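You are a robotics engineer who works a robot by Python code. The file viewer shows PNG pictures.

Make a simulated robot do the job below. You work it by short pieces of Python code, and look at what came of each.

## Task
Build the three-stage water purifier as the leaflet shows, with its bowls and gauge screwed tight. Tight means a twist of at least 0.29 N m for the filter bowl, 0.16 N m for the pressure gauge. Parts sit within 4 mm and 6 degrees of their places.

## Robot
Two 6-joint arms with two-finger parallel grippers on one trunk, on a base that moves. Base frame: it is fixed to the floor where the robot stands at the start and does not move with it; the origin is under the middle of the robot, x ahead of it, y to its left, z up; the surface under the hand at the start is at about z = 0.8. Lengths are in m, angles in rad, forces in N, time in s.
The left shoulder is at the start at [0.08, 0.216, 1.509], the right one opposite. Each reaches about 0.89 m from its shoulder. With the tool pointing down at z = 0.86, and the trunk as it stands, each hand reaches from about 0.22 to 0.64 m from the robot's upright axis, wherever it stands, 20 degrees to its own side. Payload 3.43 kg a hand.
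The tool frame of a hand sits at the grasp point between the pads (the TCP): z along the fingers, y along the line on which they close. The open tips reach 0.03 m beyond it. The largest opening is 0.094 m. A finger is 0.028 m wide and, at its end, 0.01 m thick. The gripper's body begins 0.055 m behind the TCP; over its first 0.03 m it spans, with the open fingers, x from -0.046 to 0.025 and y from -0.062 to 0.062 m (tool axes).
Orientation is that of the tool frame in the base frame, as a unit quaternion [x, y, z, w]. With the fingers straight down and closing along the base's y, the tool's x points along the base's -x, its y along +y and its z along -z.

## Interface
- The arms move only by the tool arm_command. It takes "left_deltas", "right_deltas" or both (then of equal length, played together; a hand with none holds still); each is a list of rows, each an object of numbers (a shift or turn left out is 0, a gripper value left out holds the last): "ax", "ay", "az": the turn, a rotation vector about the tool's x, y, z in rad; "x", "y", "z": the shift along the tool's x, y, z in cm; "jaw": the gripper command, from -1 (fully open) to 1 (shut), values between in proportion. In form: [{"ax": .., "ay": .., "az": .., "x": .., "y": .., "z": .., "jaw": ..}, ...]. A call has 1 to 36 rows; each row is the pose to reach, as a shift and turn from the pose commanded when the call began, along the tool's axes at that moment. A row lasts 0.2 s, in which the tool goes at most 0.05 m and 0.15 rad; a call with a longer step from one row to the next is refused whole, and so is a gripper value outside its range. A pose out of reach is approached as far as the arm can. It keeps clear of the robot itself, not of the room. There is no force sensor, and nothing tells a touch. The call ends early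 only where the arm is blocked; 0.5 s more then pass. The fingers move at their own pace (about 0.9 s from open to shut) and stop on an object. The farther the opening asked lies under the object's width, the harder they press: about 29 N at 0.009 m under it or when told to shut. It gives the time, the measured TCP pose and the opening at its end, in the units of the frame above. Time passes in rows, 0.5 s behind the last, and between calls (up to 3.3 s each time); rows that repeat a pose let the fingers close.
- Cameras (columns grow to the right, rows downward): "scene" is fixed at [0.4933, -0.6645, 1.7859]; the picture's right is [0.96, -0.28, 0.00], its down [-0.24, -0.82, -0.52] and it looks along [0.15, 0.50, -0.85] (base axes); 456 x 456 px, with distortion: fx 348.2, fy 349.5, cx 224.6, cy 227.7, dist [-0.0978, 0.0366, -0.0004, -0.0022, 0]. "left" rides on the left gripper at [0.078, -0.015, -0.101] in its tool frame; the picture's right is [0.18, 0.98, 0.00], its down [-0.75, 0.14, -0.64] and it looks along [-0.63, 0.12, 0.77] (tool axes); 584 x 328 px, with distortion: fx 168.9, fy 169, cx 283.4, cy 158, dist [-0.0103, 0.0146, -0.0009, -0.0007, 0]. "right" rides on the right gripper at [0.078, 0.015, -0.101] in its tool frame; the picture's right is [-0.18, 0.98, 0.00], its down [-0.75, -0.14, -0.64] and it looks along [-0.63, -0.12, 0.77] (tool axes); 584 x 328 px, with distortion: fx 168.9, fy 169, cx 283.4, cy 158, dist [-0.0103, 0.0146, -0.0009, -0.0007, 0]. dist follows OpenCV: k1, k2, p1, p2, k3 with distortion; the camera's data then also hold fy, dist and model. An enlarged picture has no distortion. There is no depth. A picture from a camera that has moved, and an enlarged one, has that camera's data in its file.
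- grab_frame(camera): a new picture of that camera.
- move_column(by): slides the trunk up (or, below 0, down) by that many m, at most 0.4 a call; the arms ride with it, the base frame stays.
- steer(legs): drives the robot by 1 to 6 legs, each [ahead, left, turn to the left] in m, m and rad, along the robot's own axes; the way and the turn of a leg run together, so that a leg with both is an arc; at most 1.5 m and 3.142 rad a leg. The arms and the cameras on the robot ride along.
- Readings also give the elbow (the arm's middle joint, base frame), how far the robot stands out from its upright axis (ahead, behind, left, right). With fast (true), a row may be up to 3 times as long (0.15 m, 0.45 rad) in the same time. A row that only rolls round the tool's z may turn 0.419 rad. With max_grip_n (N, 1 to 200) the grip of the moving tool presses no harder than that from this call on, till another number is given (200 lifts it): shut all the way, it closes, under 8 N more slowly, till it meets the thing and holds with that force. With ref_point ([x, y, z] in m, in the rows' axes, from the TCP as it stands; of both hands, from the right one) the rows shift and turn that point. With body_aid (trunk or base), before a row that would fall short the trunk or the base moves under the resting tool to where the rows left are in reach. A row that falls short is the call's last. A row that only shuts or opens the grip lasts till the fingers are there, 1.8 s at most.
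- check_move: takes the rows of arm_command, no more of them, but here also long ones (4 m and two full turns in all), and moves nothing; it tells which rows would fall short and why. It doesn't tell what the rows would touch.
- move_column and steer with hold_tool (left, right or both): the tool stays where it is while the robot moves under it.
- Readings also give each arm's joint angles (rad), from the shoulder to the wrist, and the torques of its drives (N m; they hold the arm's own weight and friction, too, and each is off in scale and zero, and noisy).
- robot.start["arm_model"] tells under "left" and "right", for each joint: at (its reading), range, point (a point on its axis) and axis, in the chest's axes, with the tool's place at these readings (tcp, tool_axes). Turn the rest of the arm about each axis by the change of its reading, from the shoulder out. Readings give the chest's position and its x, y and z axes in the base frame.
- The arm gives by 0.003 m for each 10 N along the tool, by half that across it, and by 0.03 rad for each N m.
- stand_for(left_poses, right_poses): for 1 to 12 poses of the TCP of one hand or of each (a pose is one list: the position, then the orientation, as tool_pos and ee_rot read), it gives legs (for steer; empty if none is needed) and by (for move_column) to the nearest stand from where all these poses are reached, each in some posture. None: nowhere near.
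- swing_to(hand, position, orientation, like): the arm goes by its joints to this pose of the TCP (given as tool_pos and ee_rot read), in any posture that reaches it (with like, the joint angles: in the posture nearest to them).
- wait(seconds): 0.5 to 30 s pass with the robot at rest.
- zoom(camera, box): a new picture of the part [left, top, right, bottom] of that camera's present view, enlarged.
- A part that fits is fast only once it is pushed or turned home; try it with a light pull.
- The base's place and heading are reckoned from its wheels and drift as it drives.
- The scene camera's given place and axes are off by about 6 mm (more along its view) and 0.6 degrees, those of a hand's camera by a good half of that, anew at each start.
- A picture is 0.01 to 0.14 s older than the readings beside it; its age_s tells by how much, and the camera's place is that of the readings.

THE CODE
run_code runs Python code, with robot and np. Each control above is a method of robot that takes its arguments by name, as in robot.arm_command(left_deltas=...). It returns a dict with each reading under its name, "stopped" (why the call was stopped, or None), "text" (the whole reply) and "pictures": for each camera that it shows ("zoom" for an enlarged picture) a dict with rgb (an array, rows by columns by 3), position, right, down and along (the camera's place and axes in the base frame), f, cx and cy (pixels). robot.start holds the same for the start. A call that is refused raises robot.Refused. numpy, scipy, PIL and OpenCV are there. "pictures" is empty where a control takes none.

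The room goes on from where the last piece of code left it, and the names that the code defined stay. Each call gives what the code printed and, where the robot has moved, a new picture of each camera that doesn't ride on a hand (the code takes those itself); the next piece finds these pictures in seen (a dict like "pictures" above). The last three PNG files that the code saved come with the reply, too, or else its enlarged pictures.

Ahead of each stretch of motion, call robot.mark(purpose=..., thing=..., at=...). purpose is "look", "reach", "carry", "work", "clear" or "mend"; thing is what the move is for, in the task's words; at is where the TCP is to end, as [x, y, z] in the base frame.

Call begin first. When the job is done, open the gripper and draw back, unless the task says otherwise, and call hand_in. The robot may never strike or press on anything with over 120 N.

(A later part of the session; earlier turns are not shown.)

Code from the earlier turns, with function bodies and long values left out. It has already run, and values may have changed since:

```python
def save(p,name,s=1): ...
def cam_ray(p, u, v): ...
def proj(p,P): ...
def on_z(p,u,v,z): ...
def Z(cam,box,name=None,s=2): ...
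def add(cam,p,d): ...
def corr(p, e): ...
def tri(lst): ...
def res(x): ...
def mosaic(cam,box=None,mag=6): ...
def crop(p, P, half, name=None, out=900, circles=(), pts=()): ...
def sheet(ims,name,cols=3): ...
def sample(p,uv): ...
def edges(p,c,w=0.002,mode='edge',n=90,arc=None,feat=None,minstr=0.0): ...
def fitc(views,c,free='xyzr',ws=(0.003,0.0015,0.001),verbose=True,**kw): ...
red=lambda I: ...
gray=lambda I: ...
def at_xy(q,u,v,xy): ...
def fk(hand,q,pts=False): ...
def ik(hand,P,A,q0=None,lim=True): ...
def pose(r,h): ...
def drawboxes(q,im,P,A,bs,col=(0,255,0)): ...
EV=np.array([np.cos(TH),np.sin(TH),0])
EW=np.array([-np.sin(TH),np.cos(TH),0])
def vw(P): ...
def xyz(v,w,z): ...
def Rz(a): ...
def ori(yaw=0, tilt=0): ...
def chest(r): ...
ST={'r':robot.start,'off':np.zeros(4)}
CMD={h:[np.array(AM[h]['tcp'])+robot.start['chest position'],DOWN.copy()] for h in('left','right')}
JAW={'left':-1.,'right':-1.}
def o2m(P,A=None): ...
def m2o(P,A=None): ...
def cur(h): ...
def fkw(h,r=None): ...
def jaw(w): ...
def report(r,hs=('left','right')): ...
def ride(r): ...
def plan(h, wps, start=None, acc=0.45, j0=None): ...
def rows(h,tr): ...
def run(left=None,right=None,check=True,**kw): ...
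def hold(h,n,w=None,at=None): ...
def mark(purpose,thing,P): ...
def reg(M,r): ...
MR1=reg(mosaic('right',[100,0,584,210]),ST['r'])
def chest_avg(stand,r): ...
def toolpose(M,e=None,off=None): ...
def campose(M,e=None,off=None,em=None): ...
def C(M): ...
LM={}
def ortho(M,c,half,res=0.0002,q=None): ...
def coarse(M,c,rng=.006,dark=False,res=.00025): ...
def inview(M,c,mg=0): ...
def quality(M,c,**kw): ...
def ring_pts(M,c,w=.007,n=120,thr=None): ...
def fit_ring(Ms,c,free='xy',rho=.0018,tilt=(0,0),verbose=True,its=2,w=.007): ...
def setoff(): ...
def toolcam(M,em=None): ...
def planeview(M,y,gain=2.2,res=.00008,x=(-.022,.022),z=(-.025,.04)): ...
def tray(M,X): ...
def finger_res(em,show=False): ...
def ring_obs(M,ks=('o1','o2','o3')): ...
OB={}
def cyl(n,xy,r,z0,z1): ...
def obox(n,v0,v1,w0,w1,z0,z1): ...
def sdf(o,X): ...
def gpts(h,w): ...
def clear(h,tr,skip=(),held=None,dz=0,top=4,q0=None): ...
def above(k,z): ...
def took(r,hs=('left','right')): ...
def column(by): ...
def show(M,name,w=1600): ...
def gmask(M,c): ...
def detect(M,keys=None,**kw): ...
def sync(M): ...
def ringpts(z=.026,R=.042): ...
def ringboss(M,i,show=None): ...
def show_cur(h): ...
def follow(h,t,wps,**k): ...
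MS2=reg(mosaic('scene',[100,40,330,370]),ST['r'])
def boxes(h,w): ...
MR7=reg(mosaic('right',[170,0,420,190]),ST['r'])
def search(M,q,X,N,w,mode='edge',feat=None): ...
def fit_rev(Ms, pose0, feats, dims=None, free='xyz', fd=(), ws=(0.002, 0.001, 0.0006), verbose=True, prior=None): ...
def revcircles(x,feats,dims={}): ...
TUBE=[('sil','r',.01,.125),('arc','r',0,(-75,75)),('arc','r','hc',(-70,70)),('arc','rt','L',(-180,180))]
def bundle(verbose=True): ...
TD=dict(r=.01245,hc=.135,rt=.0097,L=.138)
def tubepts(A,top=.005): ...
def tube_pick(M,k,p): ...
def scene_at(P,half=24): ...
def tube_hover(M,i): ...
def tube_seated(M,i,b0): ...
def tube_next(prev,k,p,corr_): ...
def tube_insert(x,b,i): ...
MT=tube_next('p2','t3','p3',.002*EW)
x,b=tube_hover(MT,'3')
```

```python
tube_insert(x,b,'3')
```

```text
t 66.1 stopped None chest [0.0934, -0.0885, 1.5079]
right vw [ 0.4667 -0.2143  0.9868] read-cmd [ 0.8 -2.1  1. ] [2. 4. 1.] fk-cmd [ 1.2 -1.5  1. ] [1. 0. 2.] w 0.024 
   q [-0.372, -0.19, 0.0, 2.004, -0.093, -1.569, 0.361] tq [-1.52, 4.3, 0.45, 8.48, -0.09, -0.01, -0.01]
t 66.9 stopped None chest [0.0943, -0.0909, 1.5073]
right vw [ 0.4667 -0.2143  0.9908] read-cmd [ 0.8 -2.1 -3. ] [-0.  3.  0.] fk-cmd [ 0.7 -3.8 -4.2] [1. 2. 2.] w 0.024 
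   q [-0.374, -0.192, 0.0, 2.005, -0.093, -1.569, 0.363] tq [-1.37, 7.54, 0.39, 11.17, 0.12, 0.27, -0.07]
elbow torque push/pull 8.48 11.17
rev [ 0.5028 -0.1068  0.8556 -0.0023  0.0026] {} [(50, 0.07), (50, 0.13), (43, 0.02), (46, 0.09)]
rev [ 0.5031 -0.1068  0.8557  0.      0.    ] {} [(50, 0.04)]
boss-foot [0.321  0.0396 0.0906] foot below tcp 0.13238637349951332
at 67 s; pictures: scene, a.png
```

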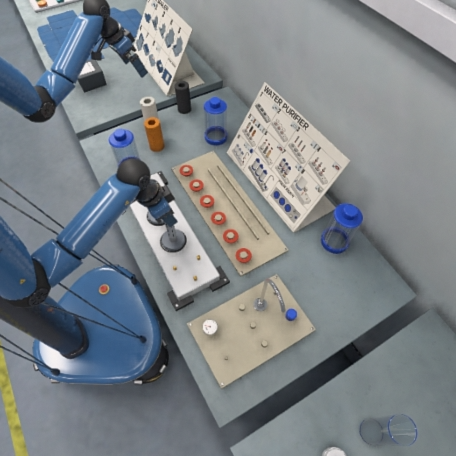

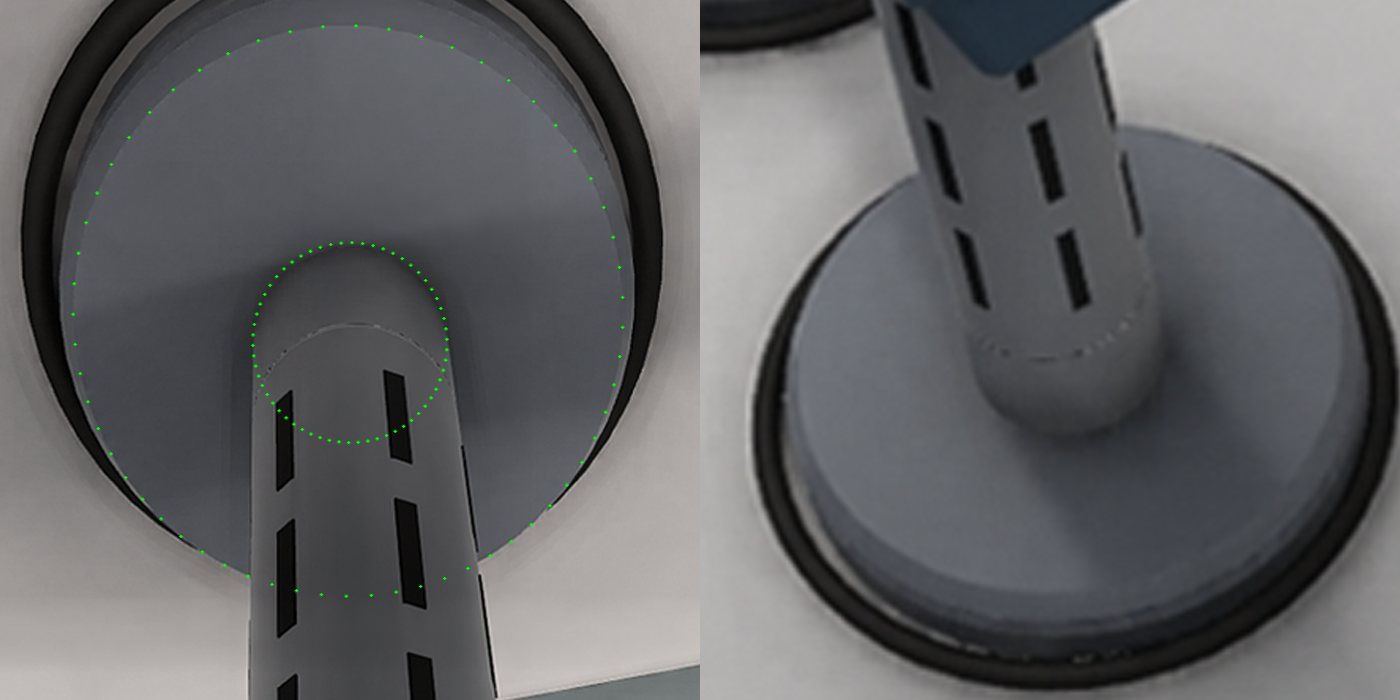

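```python
cyl('tube3',LM['p3']['c'],.0125,.85,.993);OB.pop('peg3',None)
for i in'123':
    LM['p'+i]['gone']=True;cyl('hold'+i,LM['t'+i]['c'],.009,.81,.829)
WG=np.array([.008,0,.024]);WT=45
def tcp_for(Cw,A,g=None): return np.array(Cw)-A@(WG if g is None else g)
def washpts(A,g=None):
    a=np.linspace(0,6.28,30);return (WG if g is None else g)+np.c_[.025*np.cos(a),.025*np.sin(a),0*a-.0015]@A
wz=fitc([(MR7,dict(arc=(-60,80))),(MR1,dict(arc=(-60,80))),(MS2,dict(arc=(10,170)))],[*LM['w6']['c'][:2],.8245,.025],mode='down',feat=red,free='z')
h='right';P,A=cur(h);pv=vw(P)
def wash_legs(k,p,yp,yq,start=None):
    A1=ori(yp,WT);A2=ori(yq,WT);Cw=above(k,.823);Cp=above(p,1.003);f=-np.r_[A1[:2,2],0]/np.linalg.norm(A1[:2,2])
    hov=tcp_for(Cw+.012*f+[0,0,.028],A1)
    carry=[dict(P=tcp_for(Cw+[0,0,.014],A1),v=.06,b=.004),dict(P=tcp_for(Cw+[0,0,.1],A1),b=.06),dict(P=tcp_for(above((Cw+Cp)/2,1.02),ori((yp+yq)/2,WT)),A=ori((yp+yq)/2,WT),b=.05),dict(P=tcp_for(above(Cp,1.012),A2),A=A2,b=.006),dict(P=tcp_for(Cp,A2),v=.05)]
    return A1,A2,Cw,Cp,hov,carry
q=None
for k,p,yp,yq in(('w6','p3',40,30),('w5','p2',55,30),('w4','p1',65,30)):
    A1,A2,Cw,Cp,hov,carry=wash_legs(k,p,yp,yq);print(k,p)
    if k=='w6':
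        t=hold(h,1,w=.064);t+=follow(h,t,[dict(P=xyz(pv[0]+.045,pv[1]-.01,1.015),b=.02),dict(P=xyz(.57,-.31,1.0),A=ori(25,28),b=.06),dict(P=above(hov,.93),A=A1,b=.04),dict(P=hov,v=.12)]);q=clear(h,t,top=6)[-1];t_w6=t
    q=clear(h,[(hov,A1,jaw(.064)),(tcp_for(Cw,A1),A1,jaw(.064))],skip=[k,k+'peg'],q0=q,top=6)[-1]
    t2=plan(h,carry,start=(tcp_for(Cw,A1),A1),j0=jaw(.05));q=clear(h,t2,skip=[k,k+'peg','board2','table'],held=washpts(A1),q0=q,top=5)[-1]
    qq=clear(h,[(tcp_for(above(Cp,z),A2),A2,jaw(.064)) for z in np.linspace(1.0,.8655,8)],q0=q,top=5);print(qq[[0,-1]])
    print(robot.check_move(right_deltas=rows(h,[(hov,A1,0),(tcp_for(Cw,A1),A1,0),(tcp_for(Cw+[0,0,.18],A1),A1,0),(tcp_for(Cp,A2),A2,0),(tcp_for(above(Cp,.865),A2),A2,0)]))['text'])
```

```text
[ 0.7026 -0.211   0.8243  0.025 ] [(90, 0.06), (90, 0.04), (90, 0.12)]
w6 p3
right 15 rows; ik err 0.0000 q4min 1.05 q6max 1.63 q7 -1.49 0.37 ['tube3:17mm finger@0', 'w6:20mm finger@14', 'w6peg:27mm finger@14', 'board2:32mm finger@14', 'table:36mm finger@14', 'tap:42mm body@12']
right 2 rows; ik err 0.0000 q4min 0.84 q6max 1.00 q7 -1.59 -1.49 ['board2:4mm finger@1', 'table:8mm finger@1', 'w5:15mm finger@1', 'w5peg:26mm finger@1', 'manifold:30mm plate@1', 'board1:37mm camera@1']
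right 13 rows; ik err 0.0000 q4min 0.90 q6max 1.25 q7 -1.55 -0.47 ['tube3:12mm finger@10', 'w5:23mm finger@0', 'w5peg:32mm finger@0', 'manifold:36mm camera@0', 'tap:41mm forearm@1']
right 8 rows; ik err 0.0000 q4min 1.68 q6max 0.96 q7 -0.71 -0.48 ['boss3:3mm finger@7', 'tube3:14mm box@6', 'manifold:17mm finger@7', 'boss2:34mm finger@7', 'tube2:50mm finger@1']
[[-0.1357 -0.4805  0.      2.1595  0.3316 -0.9583 -0.4751]
 [-0.136  -0.4032  0.      1.6794  0.5008 -0.5876 -0.707 ]]
every row is in reach
w5 p2
right 2 rows; ik err 0.0000 q4min 0.75 q6max 1.07 q7 -1.7 -1.59 ['board2:4mm finger@1', 'table:8mm finger@1', 'manifold:9mm camera@1', 'w6:21mm finger@1', 'w4:23mm finger@1', 'w6peg:28mm finger@1']
right 14 rows; ik err 0.0000 q4min 0.81 q6max 1.23 q7 -1.66 0.14 ['tube2:12mm finger@11', 'manifold:16mm camera@0', 'w6:27mm finger@0', 'w4:28mm finger@0', 'w6peg:33mm finger@0']
right 8 rows; ik err 0.0000 q4min 1.60 q6max 0.94 q7 0.14 0.21 ['boss2:3mm finger@7', 'tube2:14mm box@6', 'manifold:17mm finger@7', 'boss3:31mm finger@7', 'tube3:34mm body@6']
[[-0.6333 -0.3556  0.      2.079  -0.0973 -0.9432  0.1364]
 [-0.6333 -0.293   0.      1.6024 -0.1556 -0.5324  0.2135]]
every row is in reach
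w4 p1
right 2 rows; ik err 0.0000 q4min 0.64 q6max 1.06 q7 -1.75 -1.61 ['board2:4mm finger@1', 'table:8mm finger@1', 'manifold:12mm camera@1', 'w5:26mm finger@1', 'w3:29mm finger@1', 'w5peg:32mm finger@1']
right 14 rows; ik err 0.0000 q4min 0.72 q6max 1.21 q7 -1.7 0.46 ['tube1:12mm finger@11', 'manifold:20mm camera@0', 'tube3:21mm camera@6', 'w5:30mm held@0', 'w3:30mm held@0']
right 8 rows; ik err 0.0000 q4min 1.41 q6max 1.04 q7 0.46 0.69 ['boss1:3mm finger@7', 'tube1:14mm box@6', 'manifold:17mm finger@7', 'boss2:31mm finger@7', 'tube2:34mm body@6']
[[-0.9259 -0.1357  0.      1.8951 -0.3282 -1.04    0.4644]
 [-0.9259 -0.0832  0.      1.4149 -0.4808 -0.6448  0.6887]]
every row is in reach
at 67 s; pictures: scene
```

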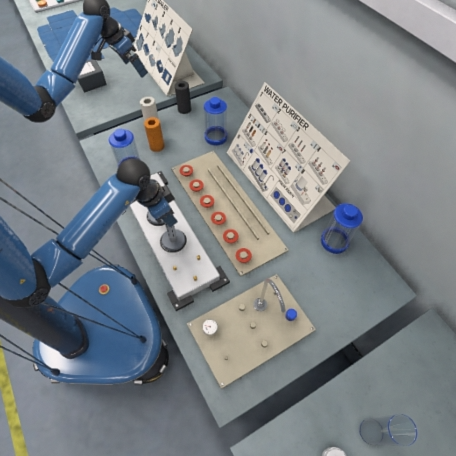

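```python
mark('reach','washer',t_w6[-1][0]);r=run(right=t_w6)
MW=reg(mosaic('right',[170,40,400,190]),ST['r']);show(MW,'b.png',1200)
WASH=[('arc',.025,0,(95,265),dict(mode='down',feat=red)),('arc',.025,'t',(-85,85),dict(mode='down',feat=red)),('arc',.025,0,(-70,70)),('arc','ri',0,(-80,80),dict(mode='up',feat=red))]
WD=dict(t=-.003,ri=.0136)
x,d=fit_rev([MW],np.r_[LM['w6']['c'][:2],.8245],WASH[:2],WD,'xyz',('t',),ws=(.005,.003,.0015,.0008))
sheet([crop(MW,x[:3],.04,out=1000,circles=revcircles(x,WASH,d))],'a.png',1)
```

```text
t 70.9 stopped None chest [0.0938, -0.0896, 1.5073]
right vw [ 0.6193 -0.3785  0.8736] read-cmd [-0.4 -3.2 -1.1] [ 4.  0. -0.] fk-cmd [ 0.1 -2.4 -1.4] [3. 2. 1.] w 0.0639 
   q [0.405, 0.185, 0.0, 1.044, 0.848, -1.005, -1.494] tq [-1.34, 10.83, 0.43, 8.16, 0.69, 0.05, 0.01]
rev [ 0.7032 -0.2102  0.8238  0.      0.    ] {'t': -0.00367} [(50, 0.03), (50, 0.03)]
at 71 s; pictures: scene, b.png, a.png
```

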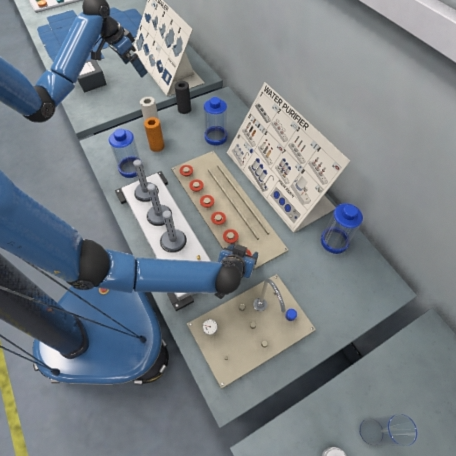

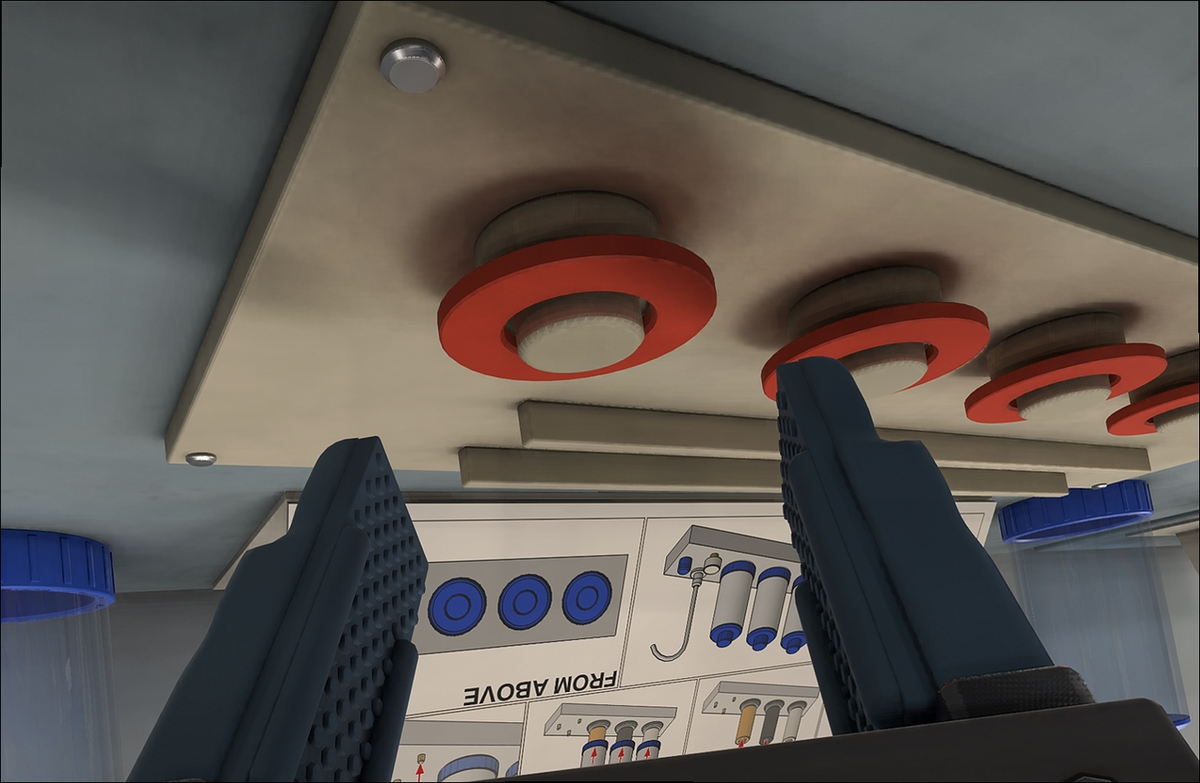

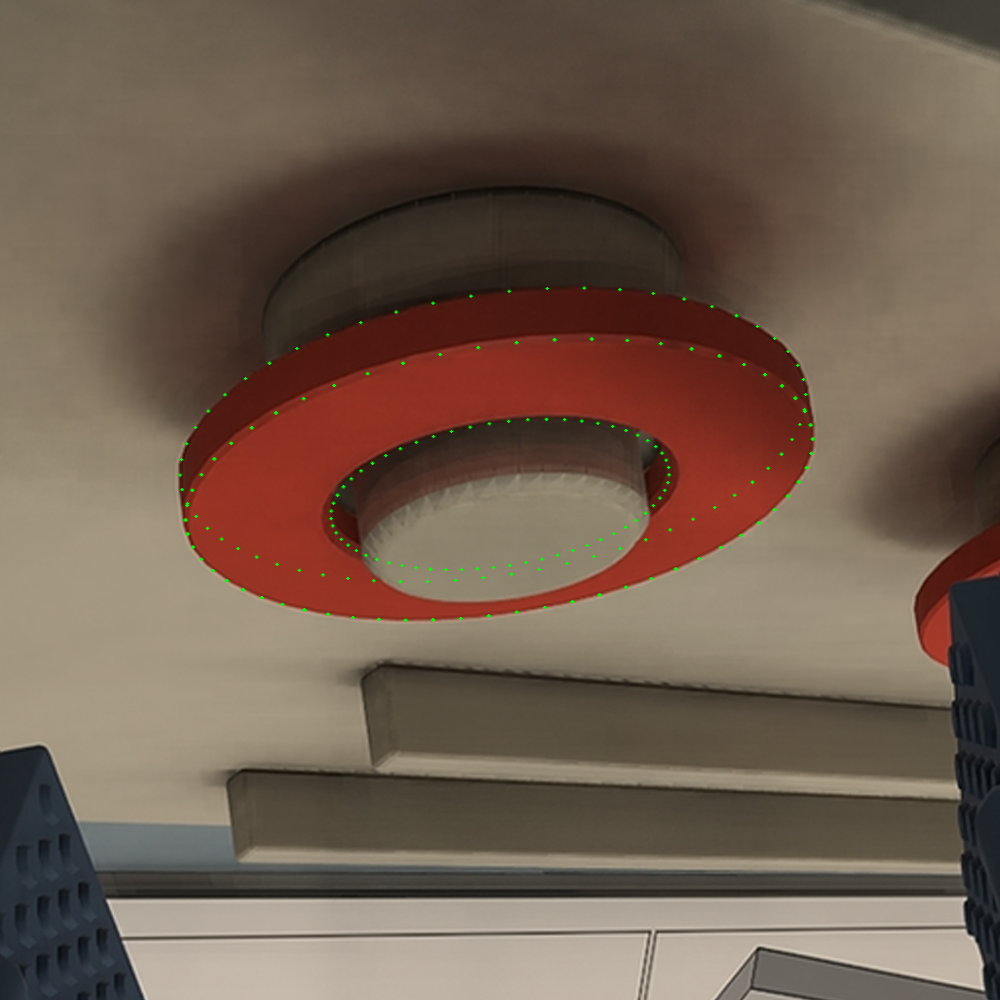

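```python
WD=dict(t=-.0035,ri=.014)
def wash_pick(M,k,p,yp,yq,x=None,corr_=0):
    h='right';A1,A2,Cw,Cp,hov,carry=wash_legs(k,p,yp,yq)
    if x is None: x,_=fit_rev([M],np.r_[LM[k]['c'][:2],.8243],WASH[:2],WD,'xyz',ws=(.005,.003,.0015,.0008))
    Pt,At=toolpose(M);Pc,A=cur(h);G_=Pc+(x[:3]-[0,0,.00175]-At@WG-Pt);print('vs nominal',(G_-tcp_for(Cw,A1))*1e3)
    t=plan(h,[dict(P=above(G_,G_[2]+.012),v=.06,b=.006),dict(P=G_,v=.04)]);t+=hold(h,1,at=t[-1])+hold(h,1,w=0,at=t[-1])
    carry[0]['P']=G_+[0,0,.014]
    for c in carry[-2:]: c['P']=c['P']+corr_
    t2=follow(h,t,carry);OB.pop(k,None);clear(h,[(P,A,jaw(.05)) for P,A,_ in t2],skip=[k+'peg','board2','table'],held=washpts(A1))
    mark('reach','washer',G_);r=run(right=t,max_grip_n=20)
    if not(r and .045<r['right_gripper_width']<.053): return None
    mark('carry','washer',t2[-1][0]);r=run(right=t2)
    return reg(mosaic('right',[220,40,350,170]),ST['r']),G_-tcp_for(Cw,A1)
MH,dG=wash_pick(MW,'w6','p3',40,30,x,corr_=.002*EW);show(MH,'b.png',1000)
```

```text
vs nominal [ 0.7151  3.3222 -0.5793]
right 13 rows; ik err 0.0000 q4min 0.89 q6max 1.25 q7 -1.55 -0.45 ['tube3:12mm finger@12', 'w5:20mm finger@0', 'w5peg:29mm finger@0', 'manifold:33mm camera@0']
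t 74.2 stopped None chest [0.0935, -0.0902, 1.5073]
right vw [ 0.63   -0.3677  0.845 ] read-cmd [-0.6 -2.8 -0.9] [ 3.  5. -2.] fk-cmd [-0.  -3.3 -1.3] [ 4.  4. -0.] w 0.0492 
   q [0.37, 0.267, 0.0, 0.824, 0.923, -0.894, -1.597] tq [-1.54, 11.6, 0.41, 7.22, 0.61, -0.1, -0.01]
t 77.3 stopped None chest [0.0937, -0.0899, 1.5073]
right vw [ 0.4579 -0.2218  1.0256] read-cmd [ 2.1 -0.4 -1.2] [ 5. -1.  2.] fk-cmd [ 2.  -2.1 -0.2] [ 2. -2.  0.] w 0.0492 
   q [-0.133, -0.478, 0.0, 2.168, 0.333, -0.967, -0.475] tq [-0.96, 1.21, 0.41, 9.68, 0.3, 0.6, -0.01]
at 77 s; pictures: scene, b.png
```

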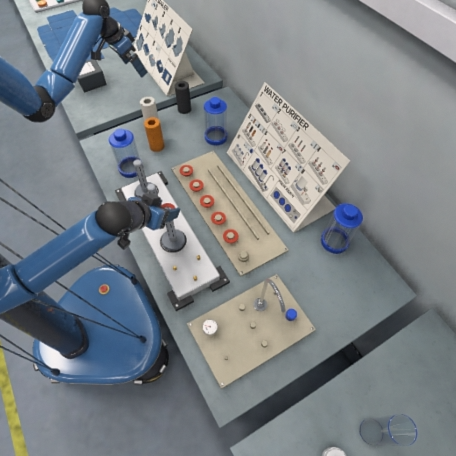

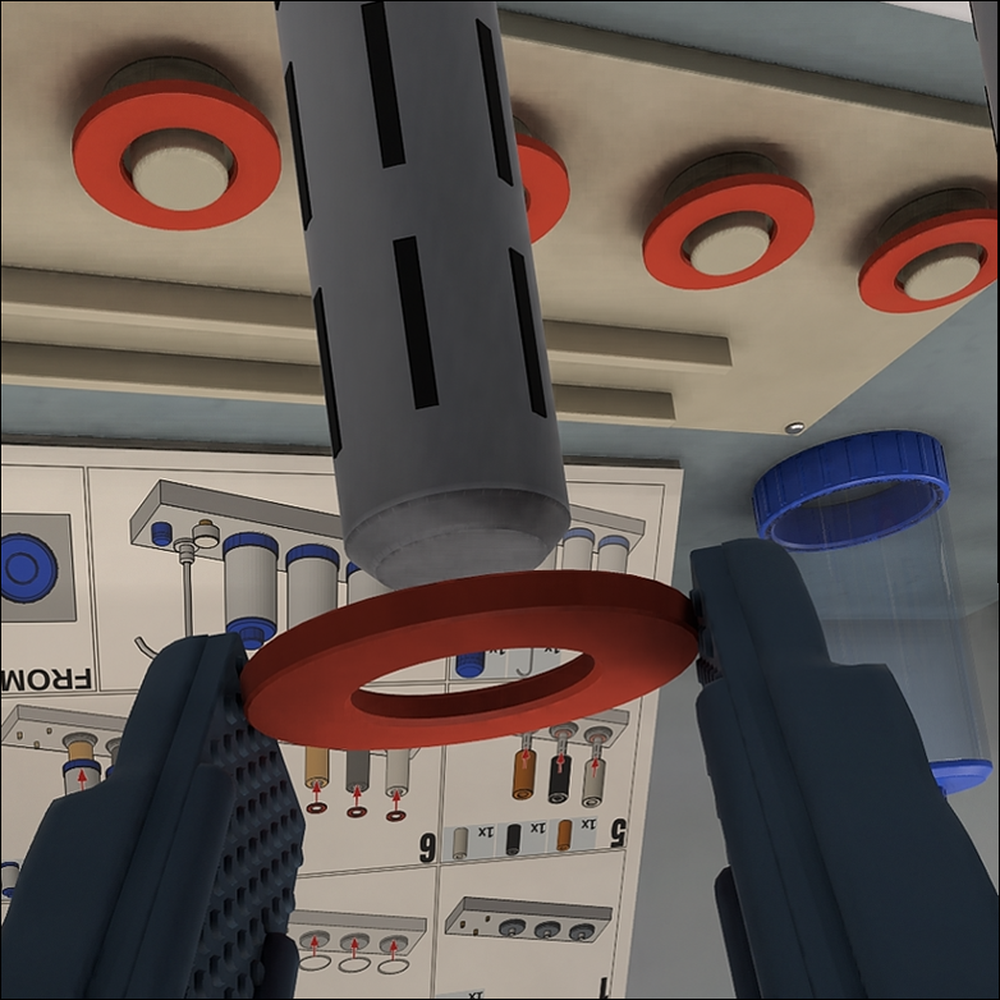

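```python
redn=lambda I:255*(I[...,0]-I[...,1])/(I.sum(-1)+25)
WASH=[('arc',.025,0,(92,268),dict(mode='down',feat=redn)),('arc',.025,'t',(-82,82),dict(mode='down',feat=redn))]
def wash_hover(M,i,g=None,hs=(.085,.133),extra=()):
    Pt,At=toolpose(M);g=WG if g is None else g
    x,_=fit_rev([M],Pt+At@g+[0,0,.00175],WASH,WD,'xyzab',ws=(.005,.003,.0015,.0008))
    T0=np.r_[LM['B'+i]['c'][:2],.8549]
    tb,_=fit_rev([M],T0,[('sil','r',*hs),('arc','r','hc',(-70,70))],TD,'xyz',ws=(.004,.002,.001,.0005))
    print('washer in tool',At.T@(x[:3]-[0,0,.00175]-Pt),'tilt',x[3:]*1e3);print('tube vs map',(tb[:3]-T0)*1e3,'tube top - washer top (v,w,z) mm',vw(tb[:3]+[0,0,.138]-x[:3])*1e3)
    Ms=scene_at(x[:3]);d=T0-tb[:3]
    xs,_=fit_rev([Ms],np.r_[x[:3]+d,x[3:]],WASH,WD,'xy',ws=(.002,.001));print('scene: washer vs hand estimate',(xs[:3]-x[:3]-d)*1e3)
    sheet([crop(M,x[:3],.04,out=750,circles=revcircles(x,WASH,WD)+revcircles(tb,TUBE[2:],TD)),crop(Ms,x[:3],.045,out=750,circles=revcircles(np.r_[x[:3]+d,x[3:]],WASH[:1],WD)+revcircles(np.r_[T0,0,0],TUBE[2:3],TD))],'a.png',2)
    return x,tb
x,tb=wash_hover(MH,'3')
```

```text
rev [ 0.5066 -0.1071  1.0062 -0.0108 -0.0175] {} [(50, 0.04), (50, 0.04)]
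rev [ 0.5042 -0.1081  0.8549  0.      0.    ] {} [(49, 0.03), (50, 0.02)]
washer in tool [ 0.007  -0.      0.0237] tilt [-10.7931 -17.455 ]
tube vs map [-0.5793 -0.5865  0.0031] tube top - washer top (v,w,z) mm [ -2.553   -0.4757 -13.3263]
rev [ 0.5064 -0.1073  1.0062 -0.0108 -0.0175] {} [(34, 0.06), (24, 0.47)]
scene: washer vs hand estimate [-0.7529 -0.8666  0.    ]
at 77 s; pictures: a.png
```

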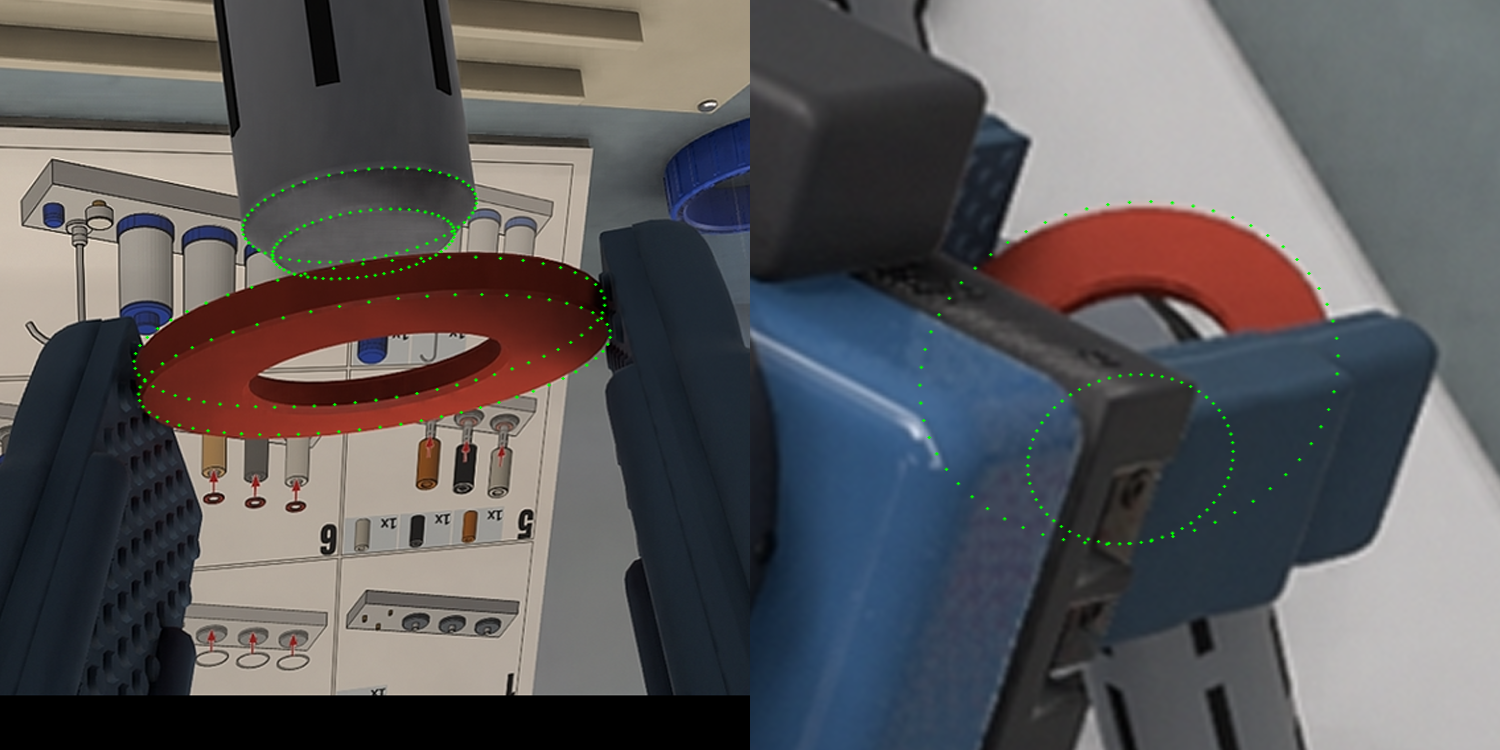

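```python
def wash_slide(x,tb,M):
    h='right';P,A=cur(h);Pt,At=toolpose(M);f=np.r_[A[:2,2],0];f/=np.linalg.norm(f);d=np.r_[tb[:2]-x[:2],0]+.0003*f
    low=(Pt+At@[.014,0,.03])[2]-tb[2];dz=-(low-.002);print('descend',dz)
    t=plan(h,[dict(P=P+d+[0,0,-.004],v=.03,b=.003),dict(P=P+d+[0,0,-.022],v=.04,b=.002),dict(P=P+d+[0,0,dz+.012],v=.1,b=.002),dict(P=P+d+[0,0,dz],v=.04)])
    t+=hold(h,1,at=t[-1])+hold(h,1,w=.064,at=t[-1]);mark('carry','washer',t[-1][0]);r=run(right=t)
    M=reg(mosaic('right',[200,40,370,170]),ST['r']);show(M,'a.png',1000)
    y,_=fit_rev([M],np.r_[tb[:2],tb[2]+.0035],[('arc',.025,0,(95,140),WASH[0][4]),('arc',.025,0,(220,265),WASH[0][4]),WASH[1]],WD,'xyzab',ws=(.004,.002,.001));return M
M=wash_slide(x,tb,MH)
```

```text
descend -0.13821534546293135
t 79.3 stopped stopped in row 8 (right hand): the arm was blocked; the commanded pose is now the measured one chest [0.0967, -0.0885, 1.508]
right vw [ 0.4556 -0.2222  0.8874] read-cmd [10.2 -0.5 90.4] [ 45. -50. -15.] fk-cmd [ 9.9 -1.2 91.2] [ 44. -49. -16.] w 0.0486 
   q [-0.115, -0.482, 0.0, 1.993, 0.435, -0.745, -0.595] tq [-1.63, -0.87, 0.35, 6.34, 0.08, -0.05, -0.09]
t: 79.3
left_tool_pos: [0.5187, 0.4473, 1.1157]
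left_ee_rot: [-0.199, 0.965, 0.034, 0.17]
left_gripper_width: 0.0942
left_joint angles: [0.473, 0.304, 0.0, 1.824, 0.108, -1.791, -0.257]
left_joint torques: [0.24, 16.97, 0.37, 5.87, 0.06, 0.4, -0.04]
left_elbow: [0.2325, 0.2308, 1.1751]
right_tool_pos: [0.5065, -0.1148, 0.9777]
right_ee_rot: [-0.329, 0.849, 0.149, 0.386]
right_gripper_width: 0.0486
right_joint angles: [-0.115, -0.482, 0.0, 1.993, 0.435, -0.745, -0.595]
right_joint torques: [-1.63, -0.87, 0.35, 6.34, 0.08, -0.05, -0.09]
right_elbow: [0.0948, -0.3273, 1.1668]
right joints allow a turn about the tool's z of: [3.491, -2.443]
trunk travel left (down, up): [-0.84, 0.0]
robot x, y, heading: [0.0954, -0.0892, 0.236]
stands out: [0.569, 0.406, 0.488, 0.362]
chest position: [0.0967, -0.0885, 1.508]
chest axes: [[0.9732, 0.23, -0.002], [-0.23, 0.9732, -0.0001], [0.0019, 0.0005, 1.0]]
stopped in row 8 (right hand): the arm was blocked; the commanded pose is now the measured one
Traceback (most recent call last):
  File "code50", line 9, in <module>
    M=wash_slide(x,tb,MH)
  File "code50", line 8, in wash_slide
    y,_=fit_rev([M],np.r_[tb[:2],tb[2]+.0035],[('arc',.025,0,(95,140),WASH[0][4]),('arc',.025,0,(220,265),WASH[0][4]),WASH[1]],WD,'xyzab',ws=(.004,.002,.001));return M
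        ~~~~~~~^^^^^^^^^^^^^^^^^^^^^^^^^^^^^^^^^^^^^^^^^^^^^^^^^^^^^^^^^^^^^^^^^^^^^^^^^^^^^^^^^^^^^^^^^^^^^^^^^^^^^^^^^^^^^^^^^^^^^^^^^^^^^^^^^^^^^^^^^^^^^^^
  File "code37", line 39, in fit_rev
    s=least_squares(f,np.r_[x[idx],[dims[k] for k in fd]],loss='cauchy',f_scale=.12,x_scale=1e-3);x[idx]=s.x[:len(idx)];dims.update(zip(fd,s.x[len(idx):]))
  File "code37", line 38, in f
    return np.concatenate(R_)
           ~~~~~~~~~~~~~~^^^^
ValueError: need at least one array to concatenate
at 80 s; pictures: scene, a.png
```

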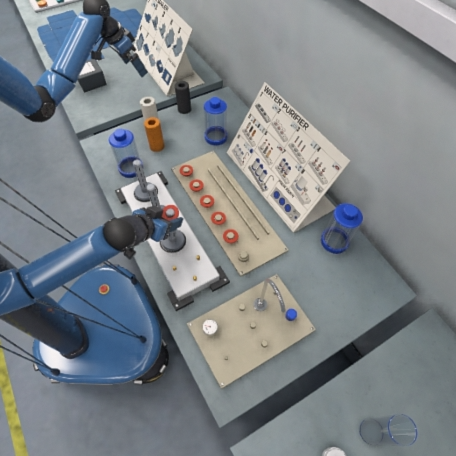

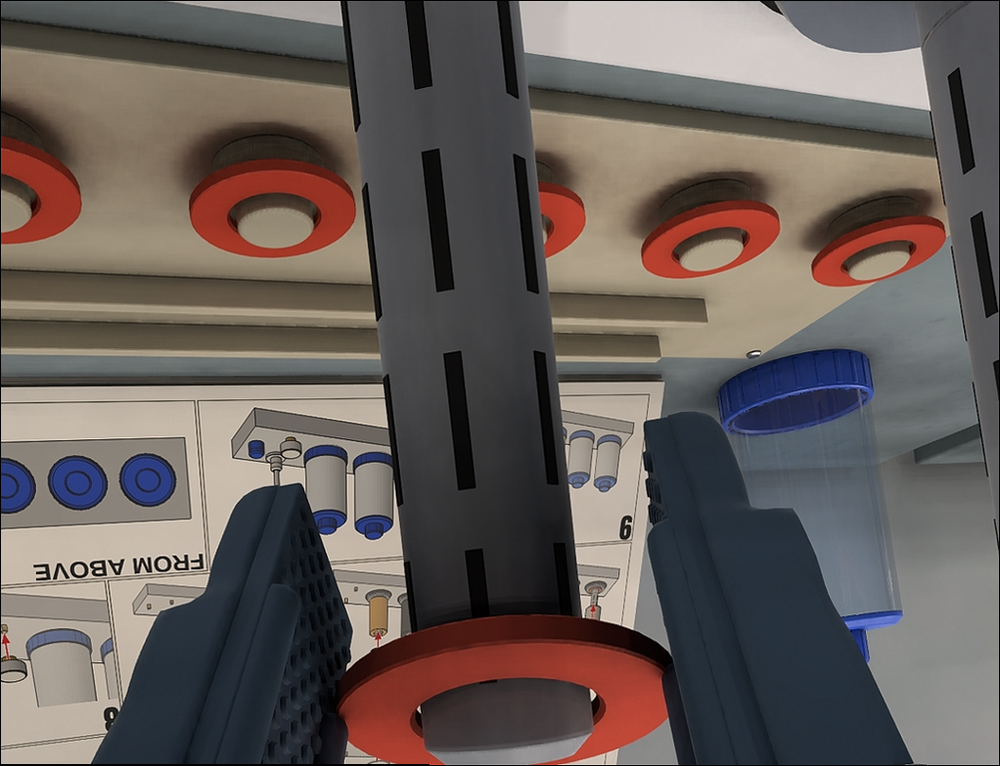

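```python
r=ST['r'];h='right';CMD[h]=list(fkw(h,r));JAW[h]=1.
M=reg(mosaic('right',[200,70,370,220]),r);Pt,At=toolpose(M);print(vw(Pt))
Ms=scene_at(np.r_[LM['B3']['c'][:2],.95],50)
T0=np.r_[LM['B3']['c'][:2],.8549]
tb2,_=fit_rev([M],T0,[('sil','r',.06,.11)],TD,'xy',ws=(.005,.002,.001,.0005))
sheet([crop(M,T0+[0,0,.125],.045,out=800),crop(Ms,T0+[0,0,.125],.045,out=800),crop(Ms,T0+[0,0,.06],.12,out=800)],'a.png',3)
```

```text
[ 0.4627 -0.2261  0.9795]
rev [ 0.5129 -0.1048  0.8549  0.      0.    ] {} [(39, 0.23)]
at 80 s; pictures: none, as the robot has not moved
```

View /workdir/runs/start0/a.png

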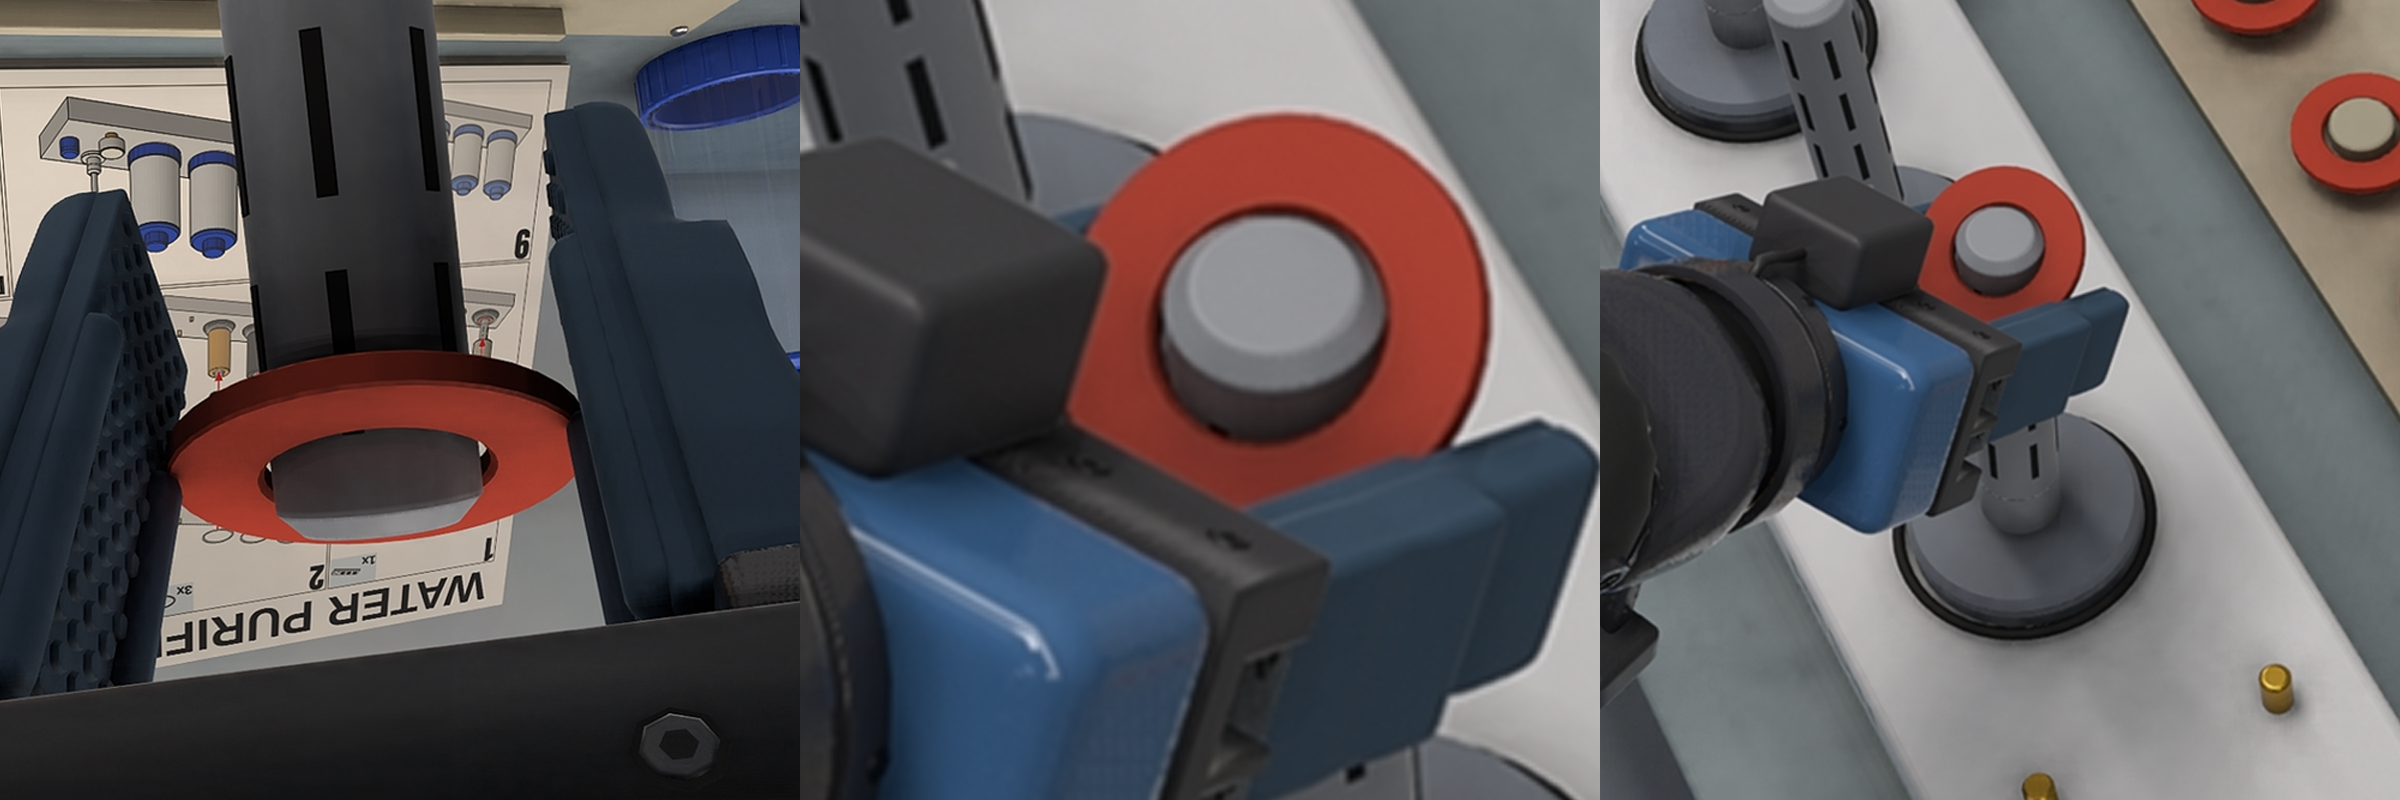

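```python
r=took(robot.wait(seconds=.5),['right']);CMD[h]=list(fkw(h,r))
M=reg(mosaic('right',[200,0,370,220]),r);Pt,At=toolpose(M);print(vw(Pt))
qs=crop(Ms,T0+[0,0,.125],.045,out=800)
xs,_=fit_rev([Ms],T0,[('arc','r',0,(-75,75)),('sil','r',.003,.03),('arc','rt','L',(-180,180)),('arc','r','hc',(-80,80))],TD,'xyab',ws=(.003,.002,.001))
W0=on_z(qs,1280-800,315,.982);print(W0)
yw,_=fit_rev([Ms],np.r_[T0[:2],.982],[('arc',.025,0,(70,230),WASH[0][4]),('arc',.014,0,(-180,180),dict(mode='up',feat=redn))],WD,'xyab',ws=(.003,.002,.001))
tb2,_=fit_rev([M],T0+[.003,.002,0],[('sil','r',.05,.11)],TD,'xy',ws=(.004,.002,.001,.0005))
yh,_=fit_rev([M],np.r_[tb2[:2],.984,.05,-.08],WASH,WD,'xyzab',ws=(.005,.003,.002,.001))
sheet([crop(M,T0+[0,0,.125],.045,out=750,circles=revcircles(tb2,TUBE[2:],TD)),crop(Ms,T0+[0,0,.125],.045,out=750,circles=revcircles(np.r_[T0,0,0],TUBE[2:],TD))],'b.png',2)
```

```text
t 80.5 stopped None chest [0.0923, -0.0898, 1.5073]
right vw [ 0.465  -0.2256  0.9786] read-cmd [-3.1  0.1 -1. ] [-3.  1.  5.] fk-cmd [-4.3 -0.6 -1.2] [-3.  1.  1.] w 0.0483 
   q [-0.12, -0.482, 0.0, 1.991, 0.428, -0.745, -0.588] tq [-0.87, -0.3, 0.35, 7.38, 0.16, 0.24, -0.07]
[ 0.4619 -0.2254  0.9781]
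rev [ 0.504  -0.1064  0.8549  0.0211 -0.0094] {} [(50, 0.08), (49, 0.37), (48, 0.38), (35, 0.32)]
[ 0.5158 -0.1003  0.982 ]
rev [ 0.5041 -0.1066  0.982   0.1432 -0.1958] {} [(19, 0.32), (16, 0.64)]
rev [ 0.5113 -0.1051  0.8549  0.      0.    ] {} [(43, 0.24)]
rev [ 0.5164 -0.103   0.9839  0.0864 -0.0915] {} [(33, 0.18), (49, 0.13)]
at 80 s; pictures: scene, b.png
```

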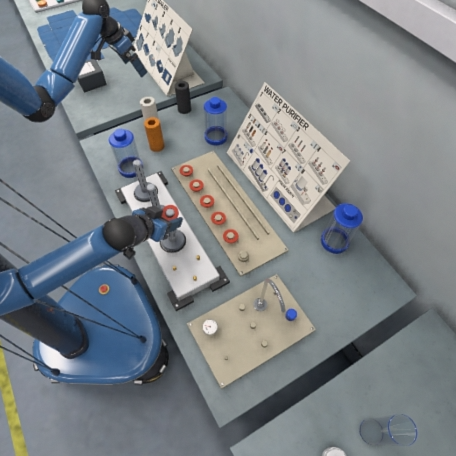

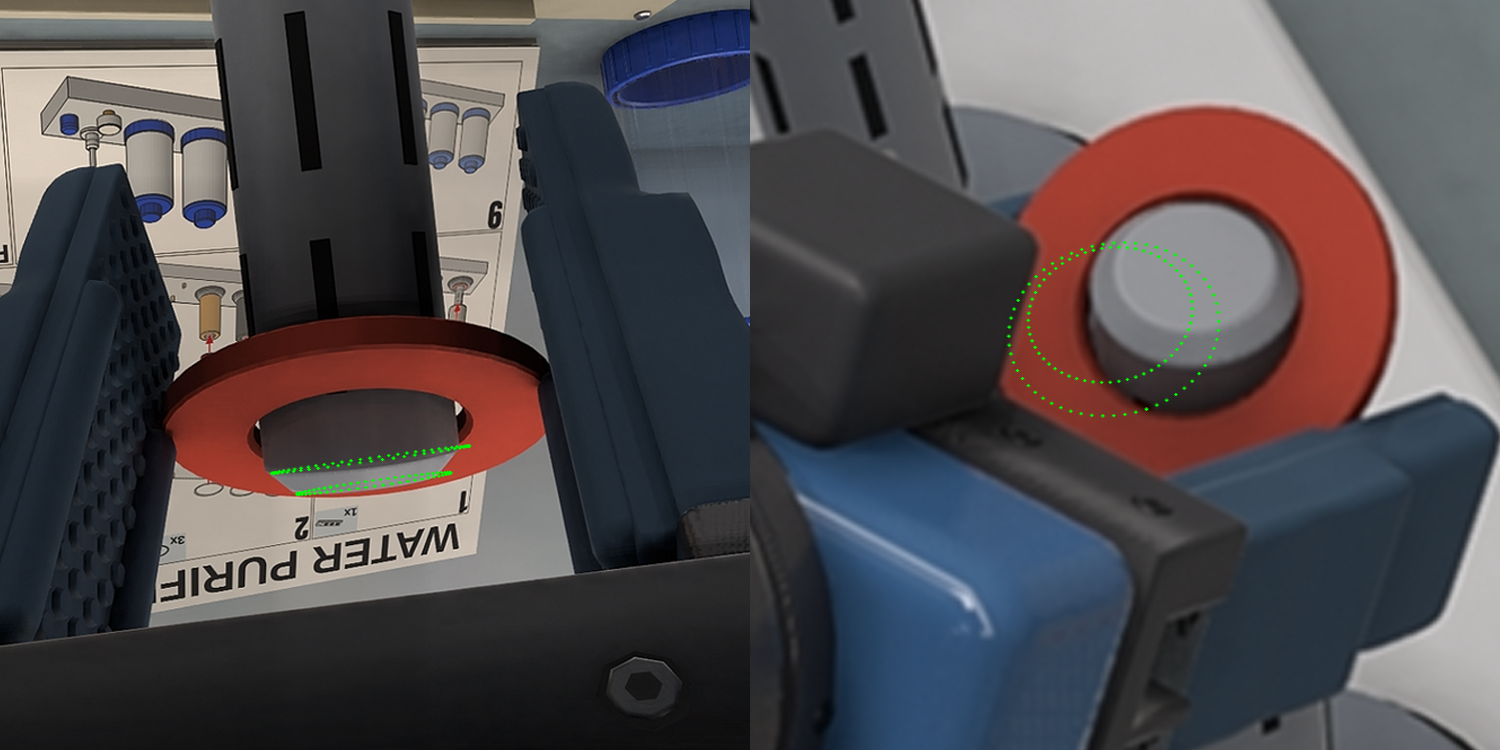

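```python
Msa=reg(mosaic('scene',[110,140,240,320]),r);detect(Msa,keys=['bg','bc','bf','knr','kfr','knl'],rng=.003)
for k,uv in Msa['obs'].items(): print(k,(on_z(C(Msa),uv[0],uv[1],LM[k]['c'][2])-LM[k]['c'][:3])*1e3)
Msa['obs']={}
for i in'12': fit_rev([Msa],np.r_[LM['B'+i]['c'][:2],.8549],[('arc','rt','L',(-180,180)),('arc','r','hc',(-80,80))],TD,'xy',ws=(.002,.001));print(LM['B'+i]['c'][:2])
sheet([crop(Msa,T0,.05,out=750,circles=[[*T0,.035],[*T0,.0125]]),crop(Msa,xyz(.468,-.17,.87),.27,out=750)],'c.png',2)
```

```text
scene shift [-0.25 -0.5 ] ['bg', 'bc', 'bf', 'knr', 'kfr', 'knl']
bg [-1.6849 -0.6598  0.    ]
bc [-0.8625 -0.2877  0.    ]
bf [-0.7164 -0.3289  0.    ]
knr [ 0.0335 -0.0521  0.    ]
kfr [ 0.015  -0.1893  0.    ]
knl [ 0.1715 -0.5132 -0.    ]
rev [0.4547 0.1068 0.8549 0.     0.    ] {} [(50, 0.15), (50, 0.04)]
[0.4558 0.1069]
rev [ 0.4793 -0.0001  0.8549  0.      0.    ] {} [(50, 0.21), (50, 0.1)]
[ 0.4803 -0.0003]
at 80 s; pictures: c.png
```

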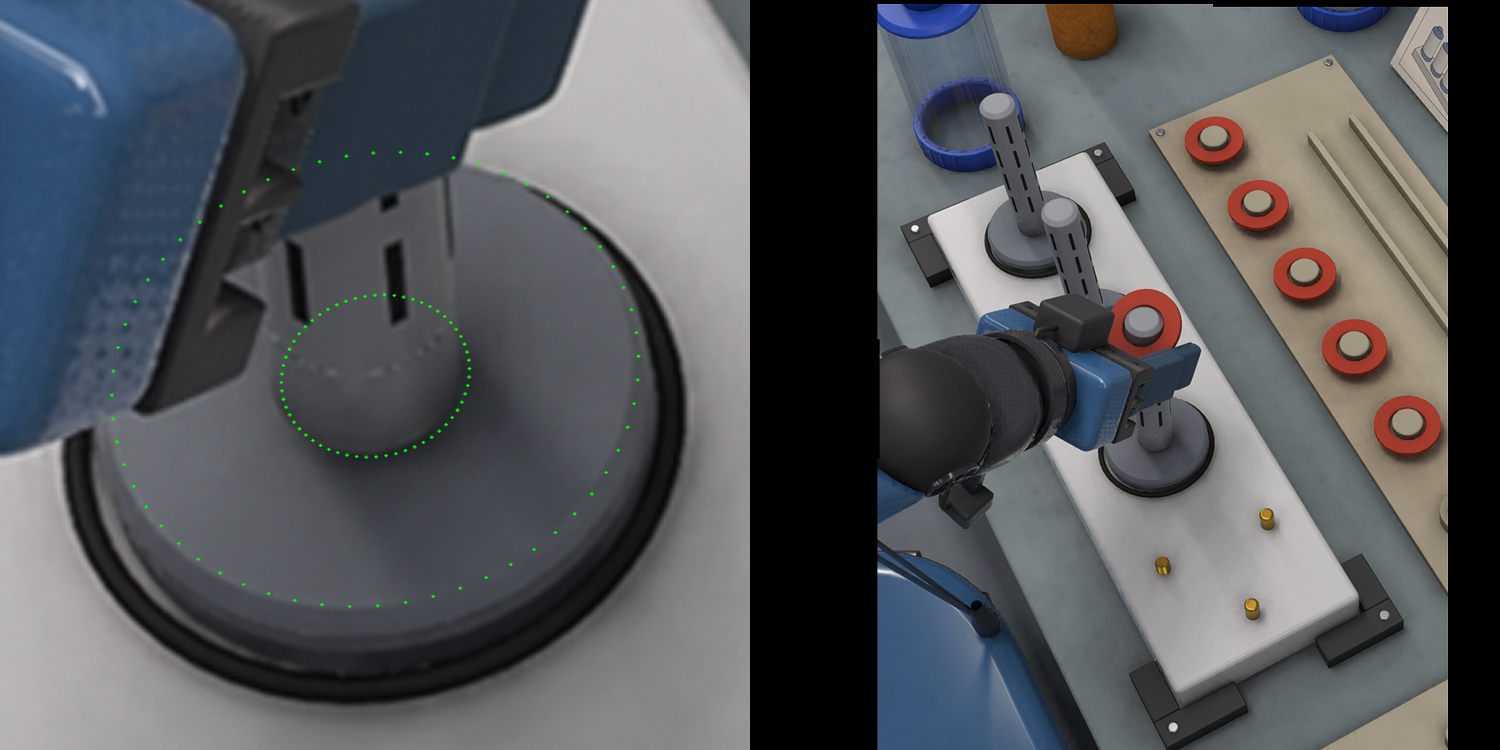

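```python
mark('mend','washer',cur(h)[0]);r=run(right=hold(h,1,w=.066))
CMD[h]=list(fkw(h,r))
Msa=reg(mosaic('scene',[130,170,220,270]),r);M=reg(mosaic('right',[200,0,370,220]),r);show(M,'b.png',700)
xs,_=fit_rev([Msa],T0,[('arc','rt','L',(-180,180)),('arc','r','hc',(-80,80))],TD,'xy',ws=(.003,.002,.001));print(T0)
sheet([crop(Msa,T0,.05,out=750,circles=[[*T0,.035]]),crop(Msa,T0+[0,0,.125],.05,out=750,circles=revcircles(np.r_[T0,0,0],TUBE[2:],TD))],'c.png',2)
```

```text
t 81.8 stopped None chest [0.0927, -0.0898, 1.5073]
right vw [ 0.4607 -0.2252  0.9774] read-cmd [ 1.2 -0.4 -0.5] [-10.   1.   2.] fk-cmd [-0.2 -1.  -1.3] [-8.  3.  1.] w 0.0661 
   q [-0.12, -0.482, 0.0, 1.991, 0.419, -0.75, -0.585] tq [-0.8, 0.43, 0.37, 9.56, 0.47, 0.62, -0.08]
rev [ 0.5047 -0.1063  0.8549  0.      0.    ] {} [(50, 0.15), (50, 0.04)]
[ 0.5048 -0.1075  0.8549]
at 82 s; pictures: scene, b.png, c.png
```

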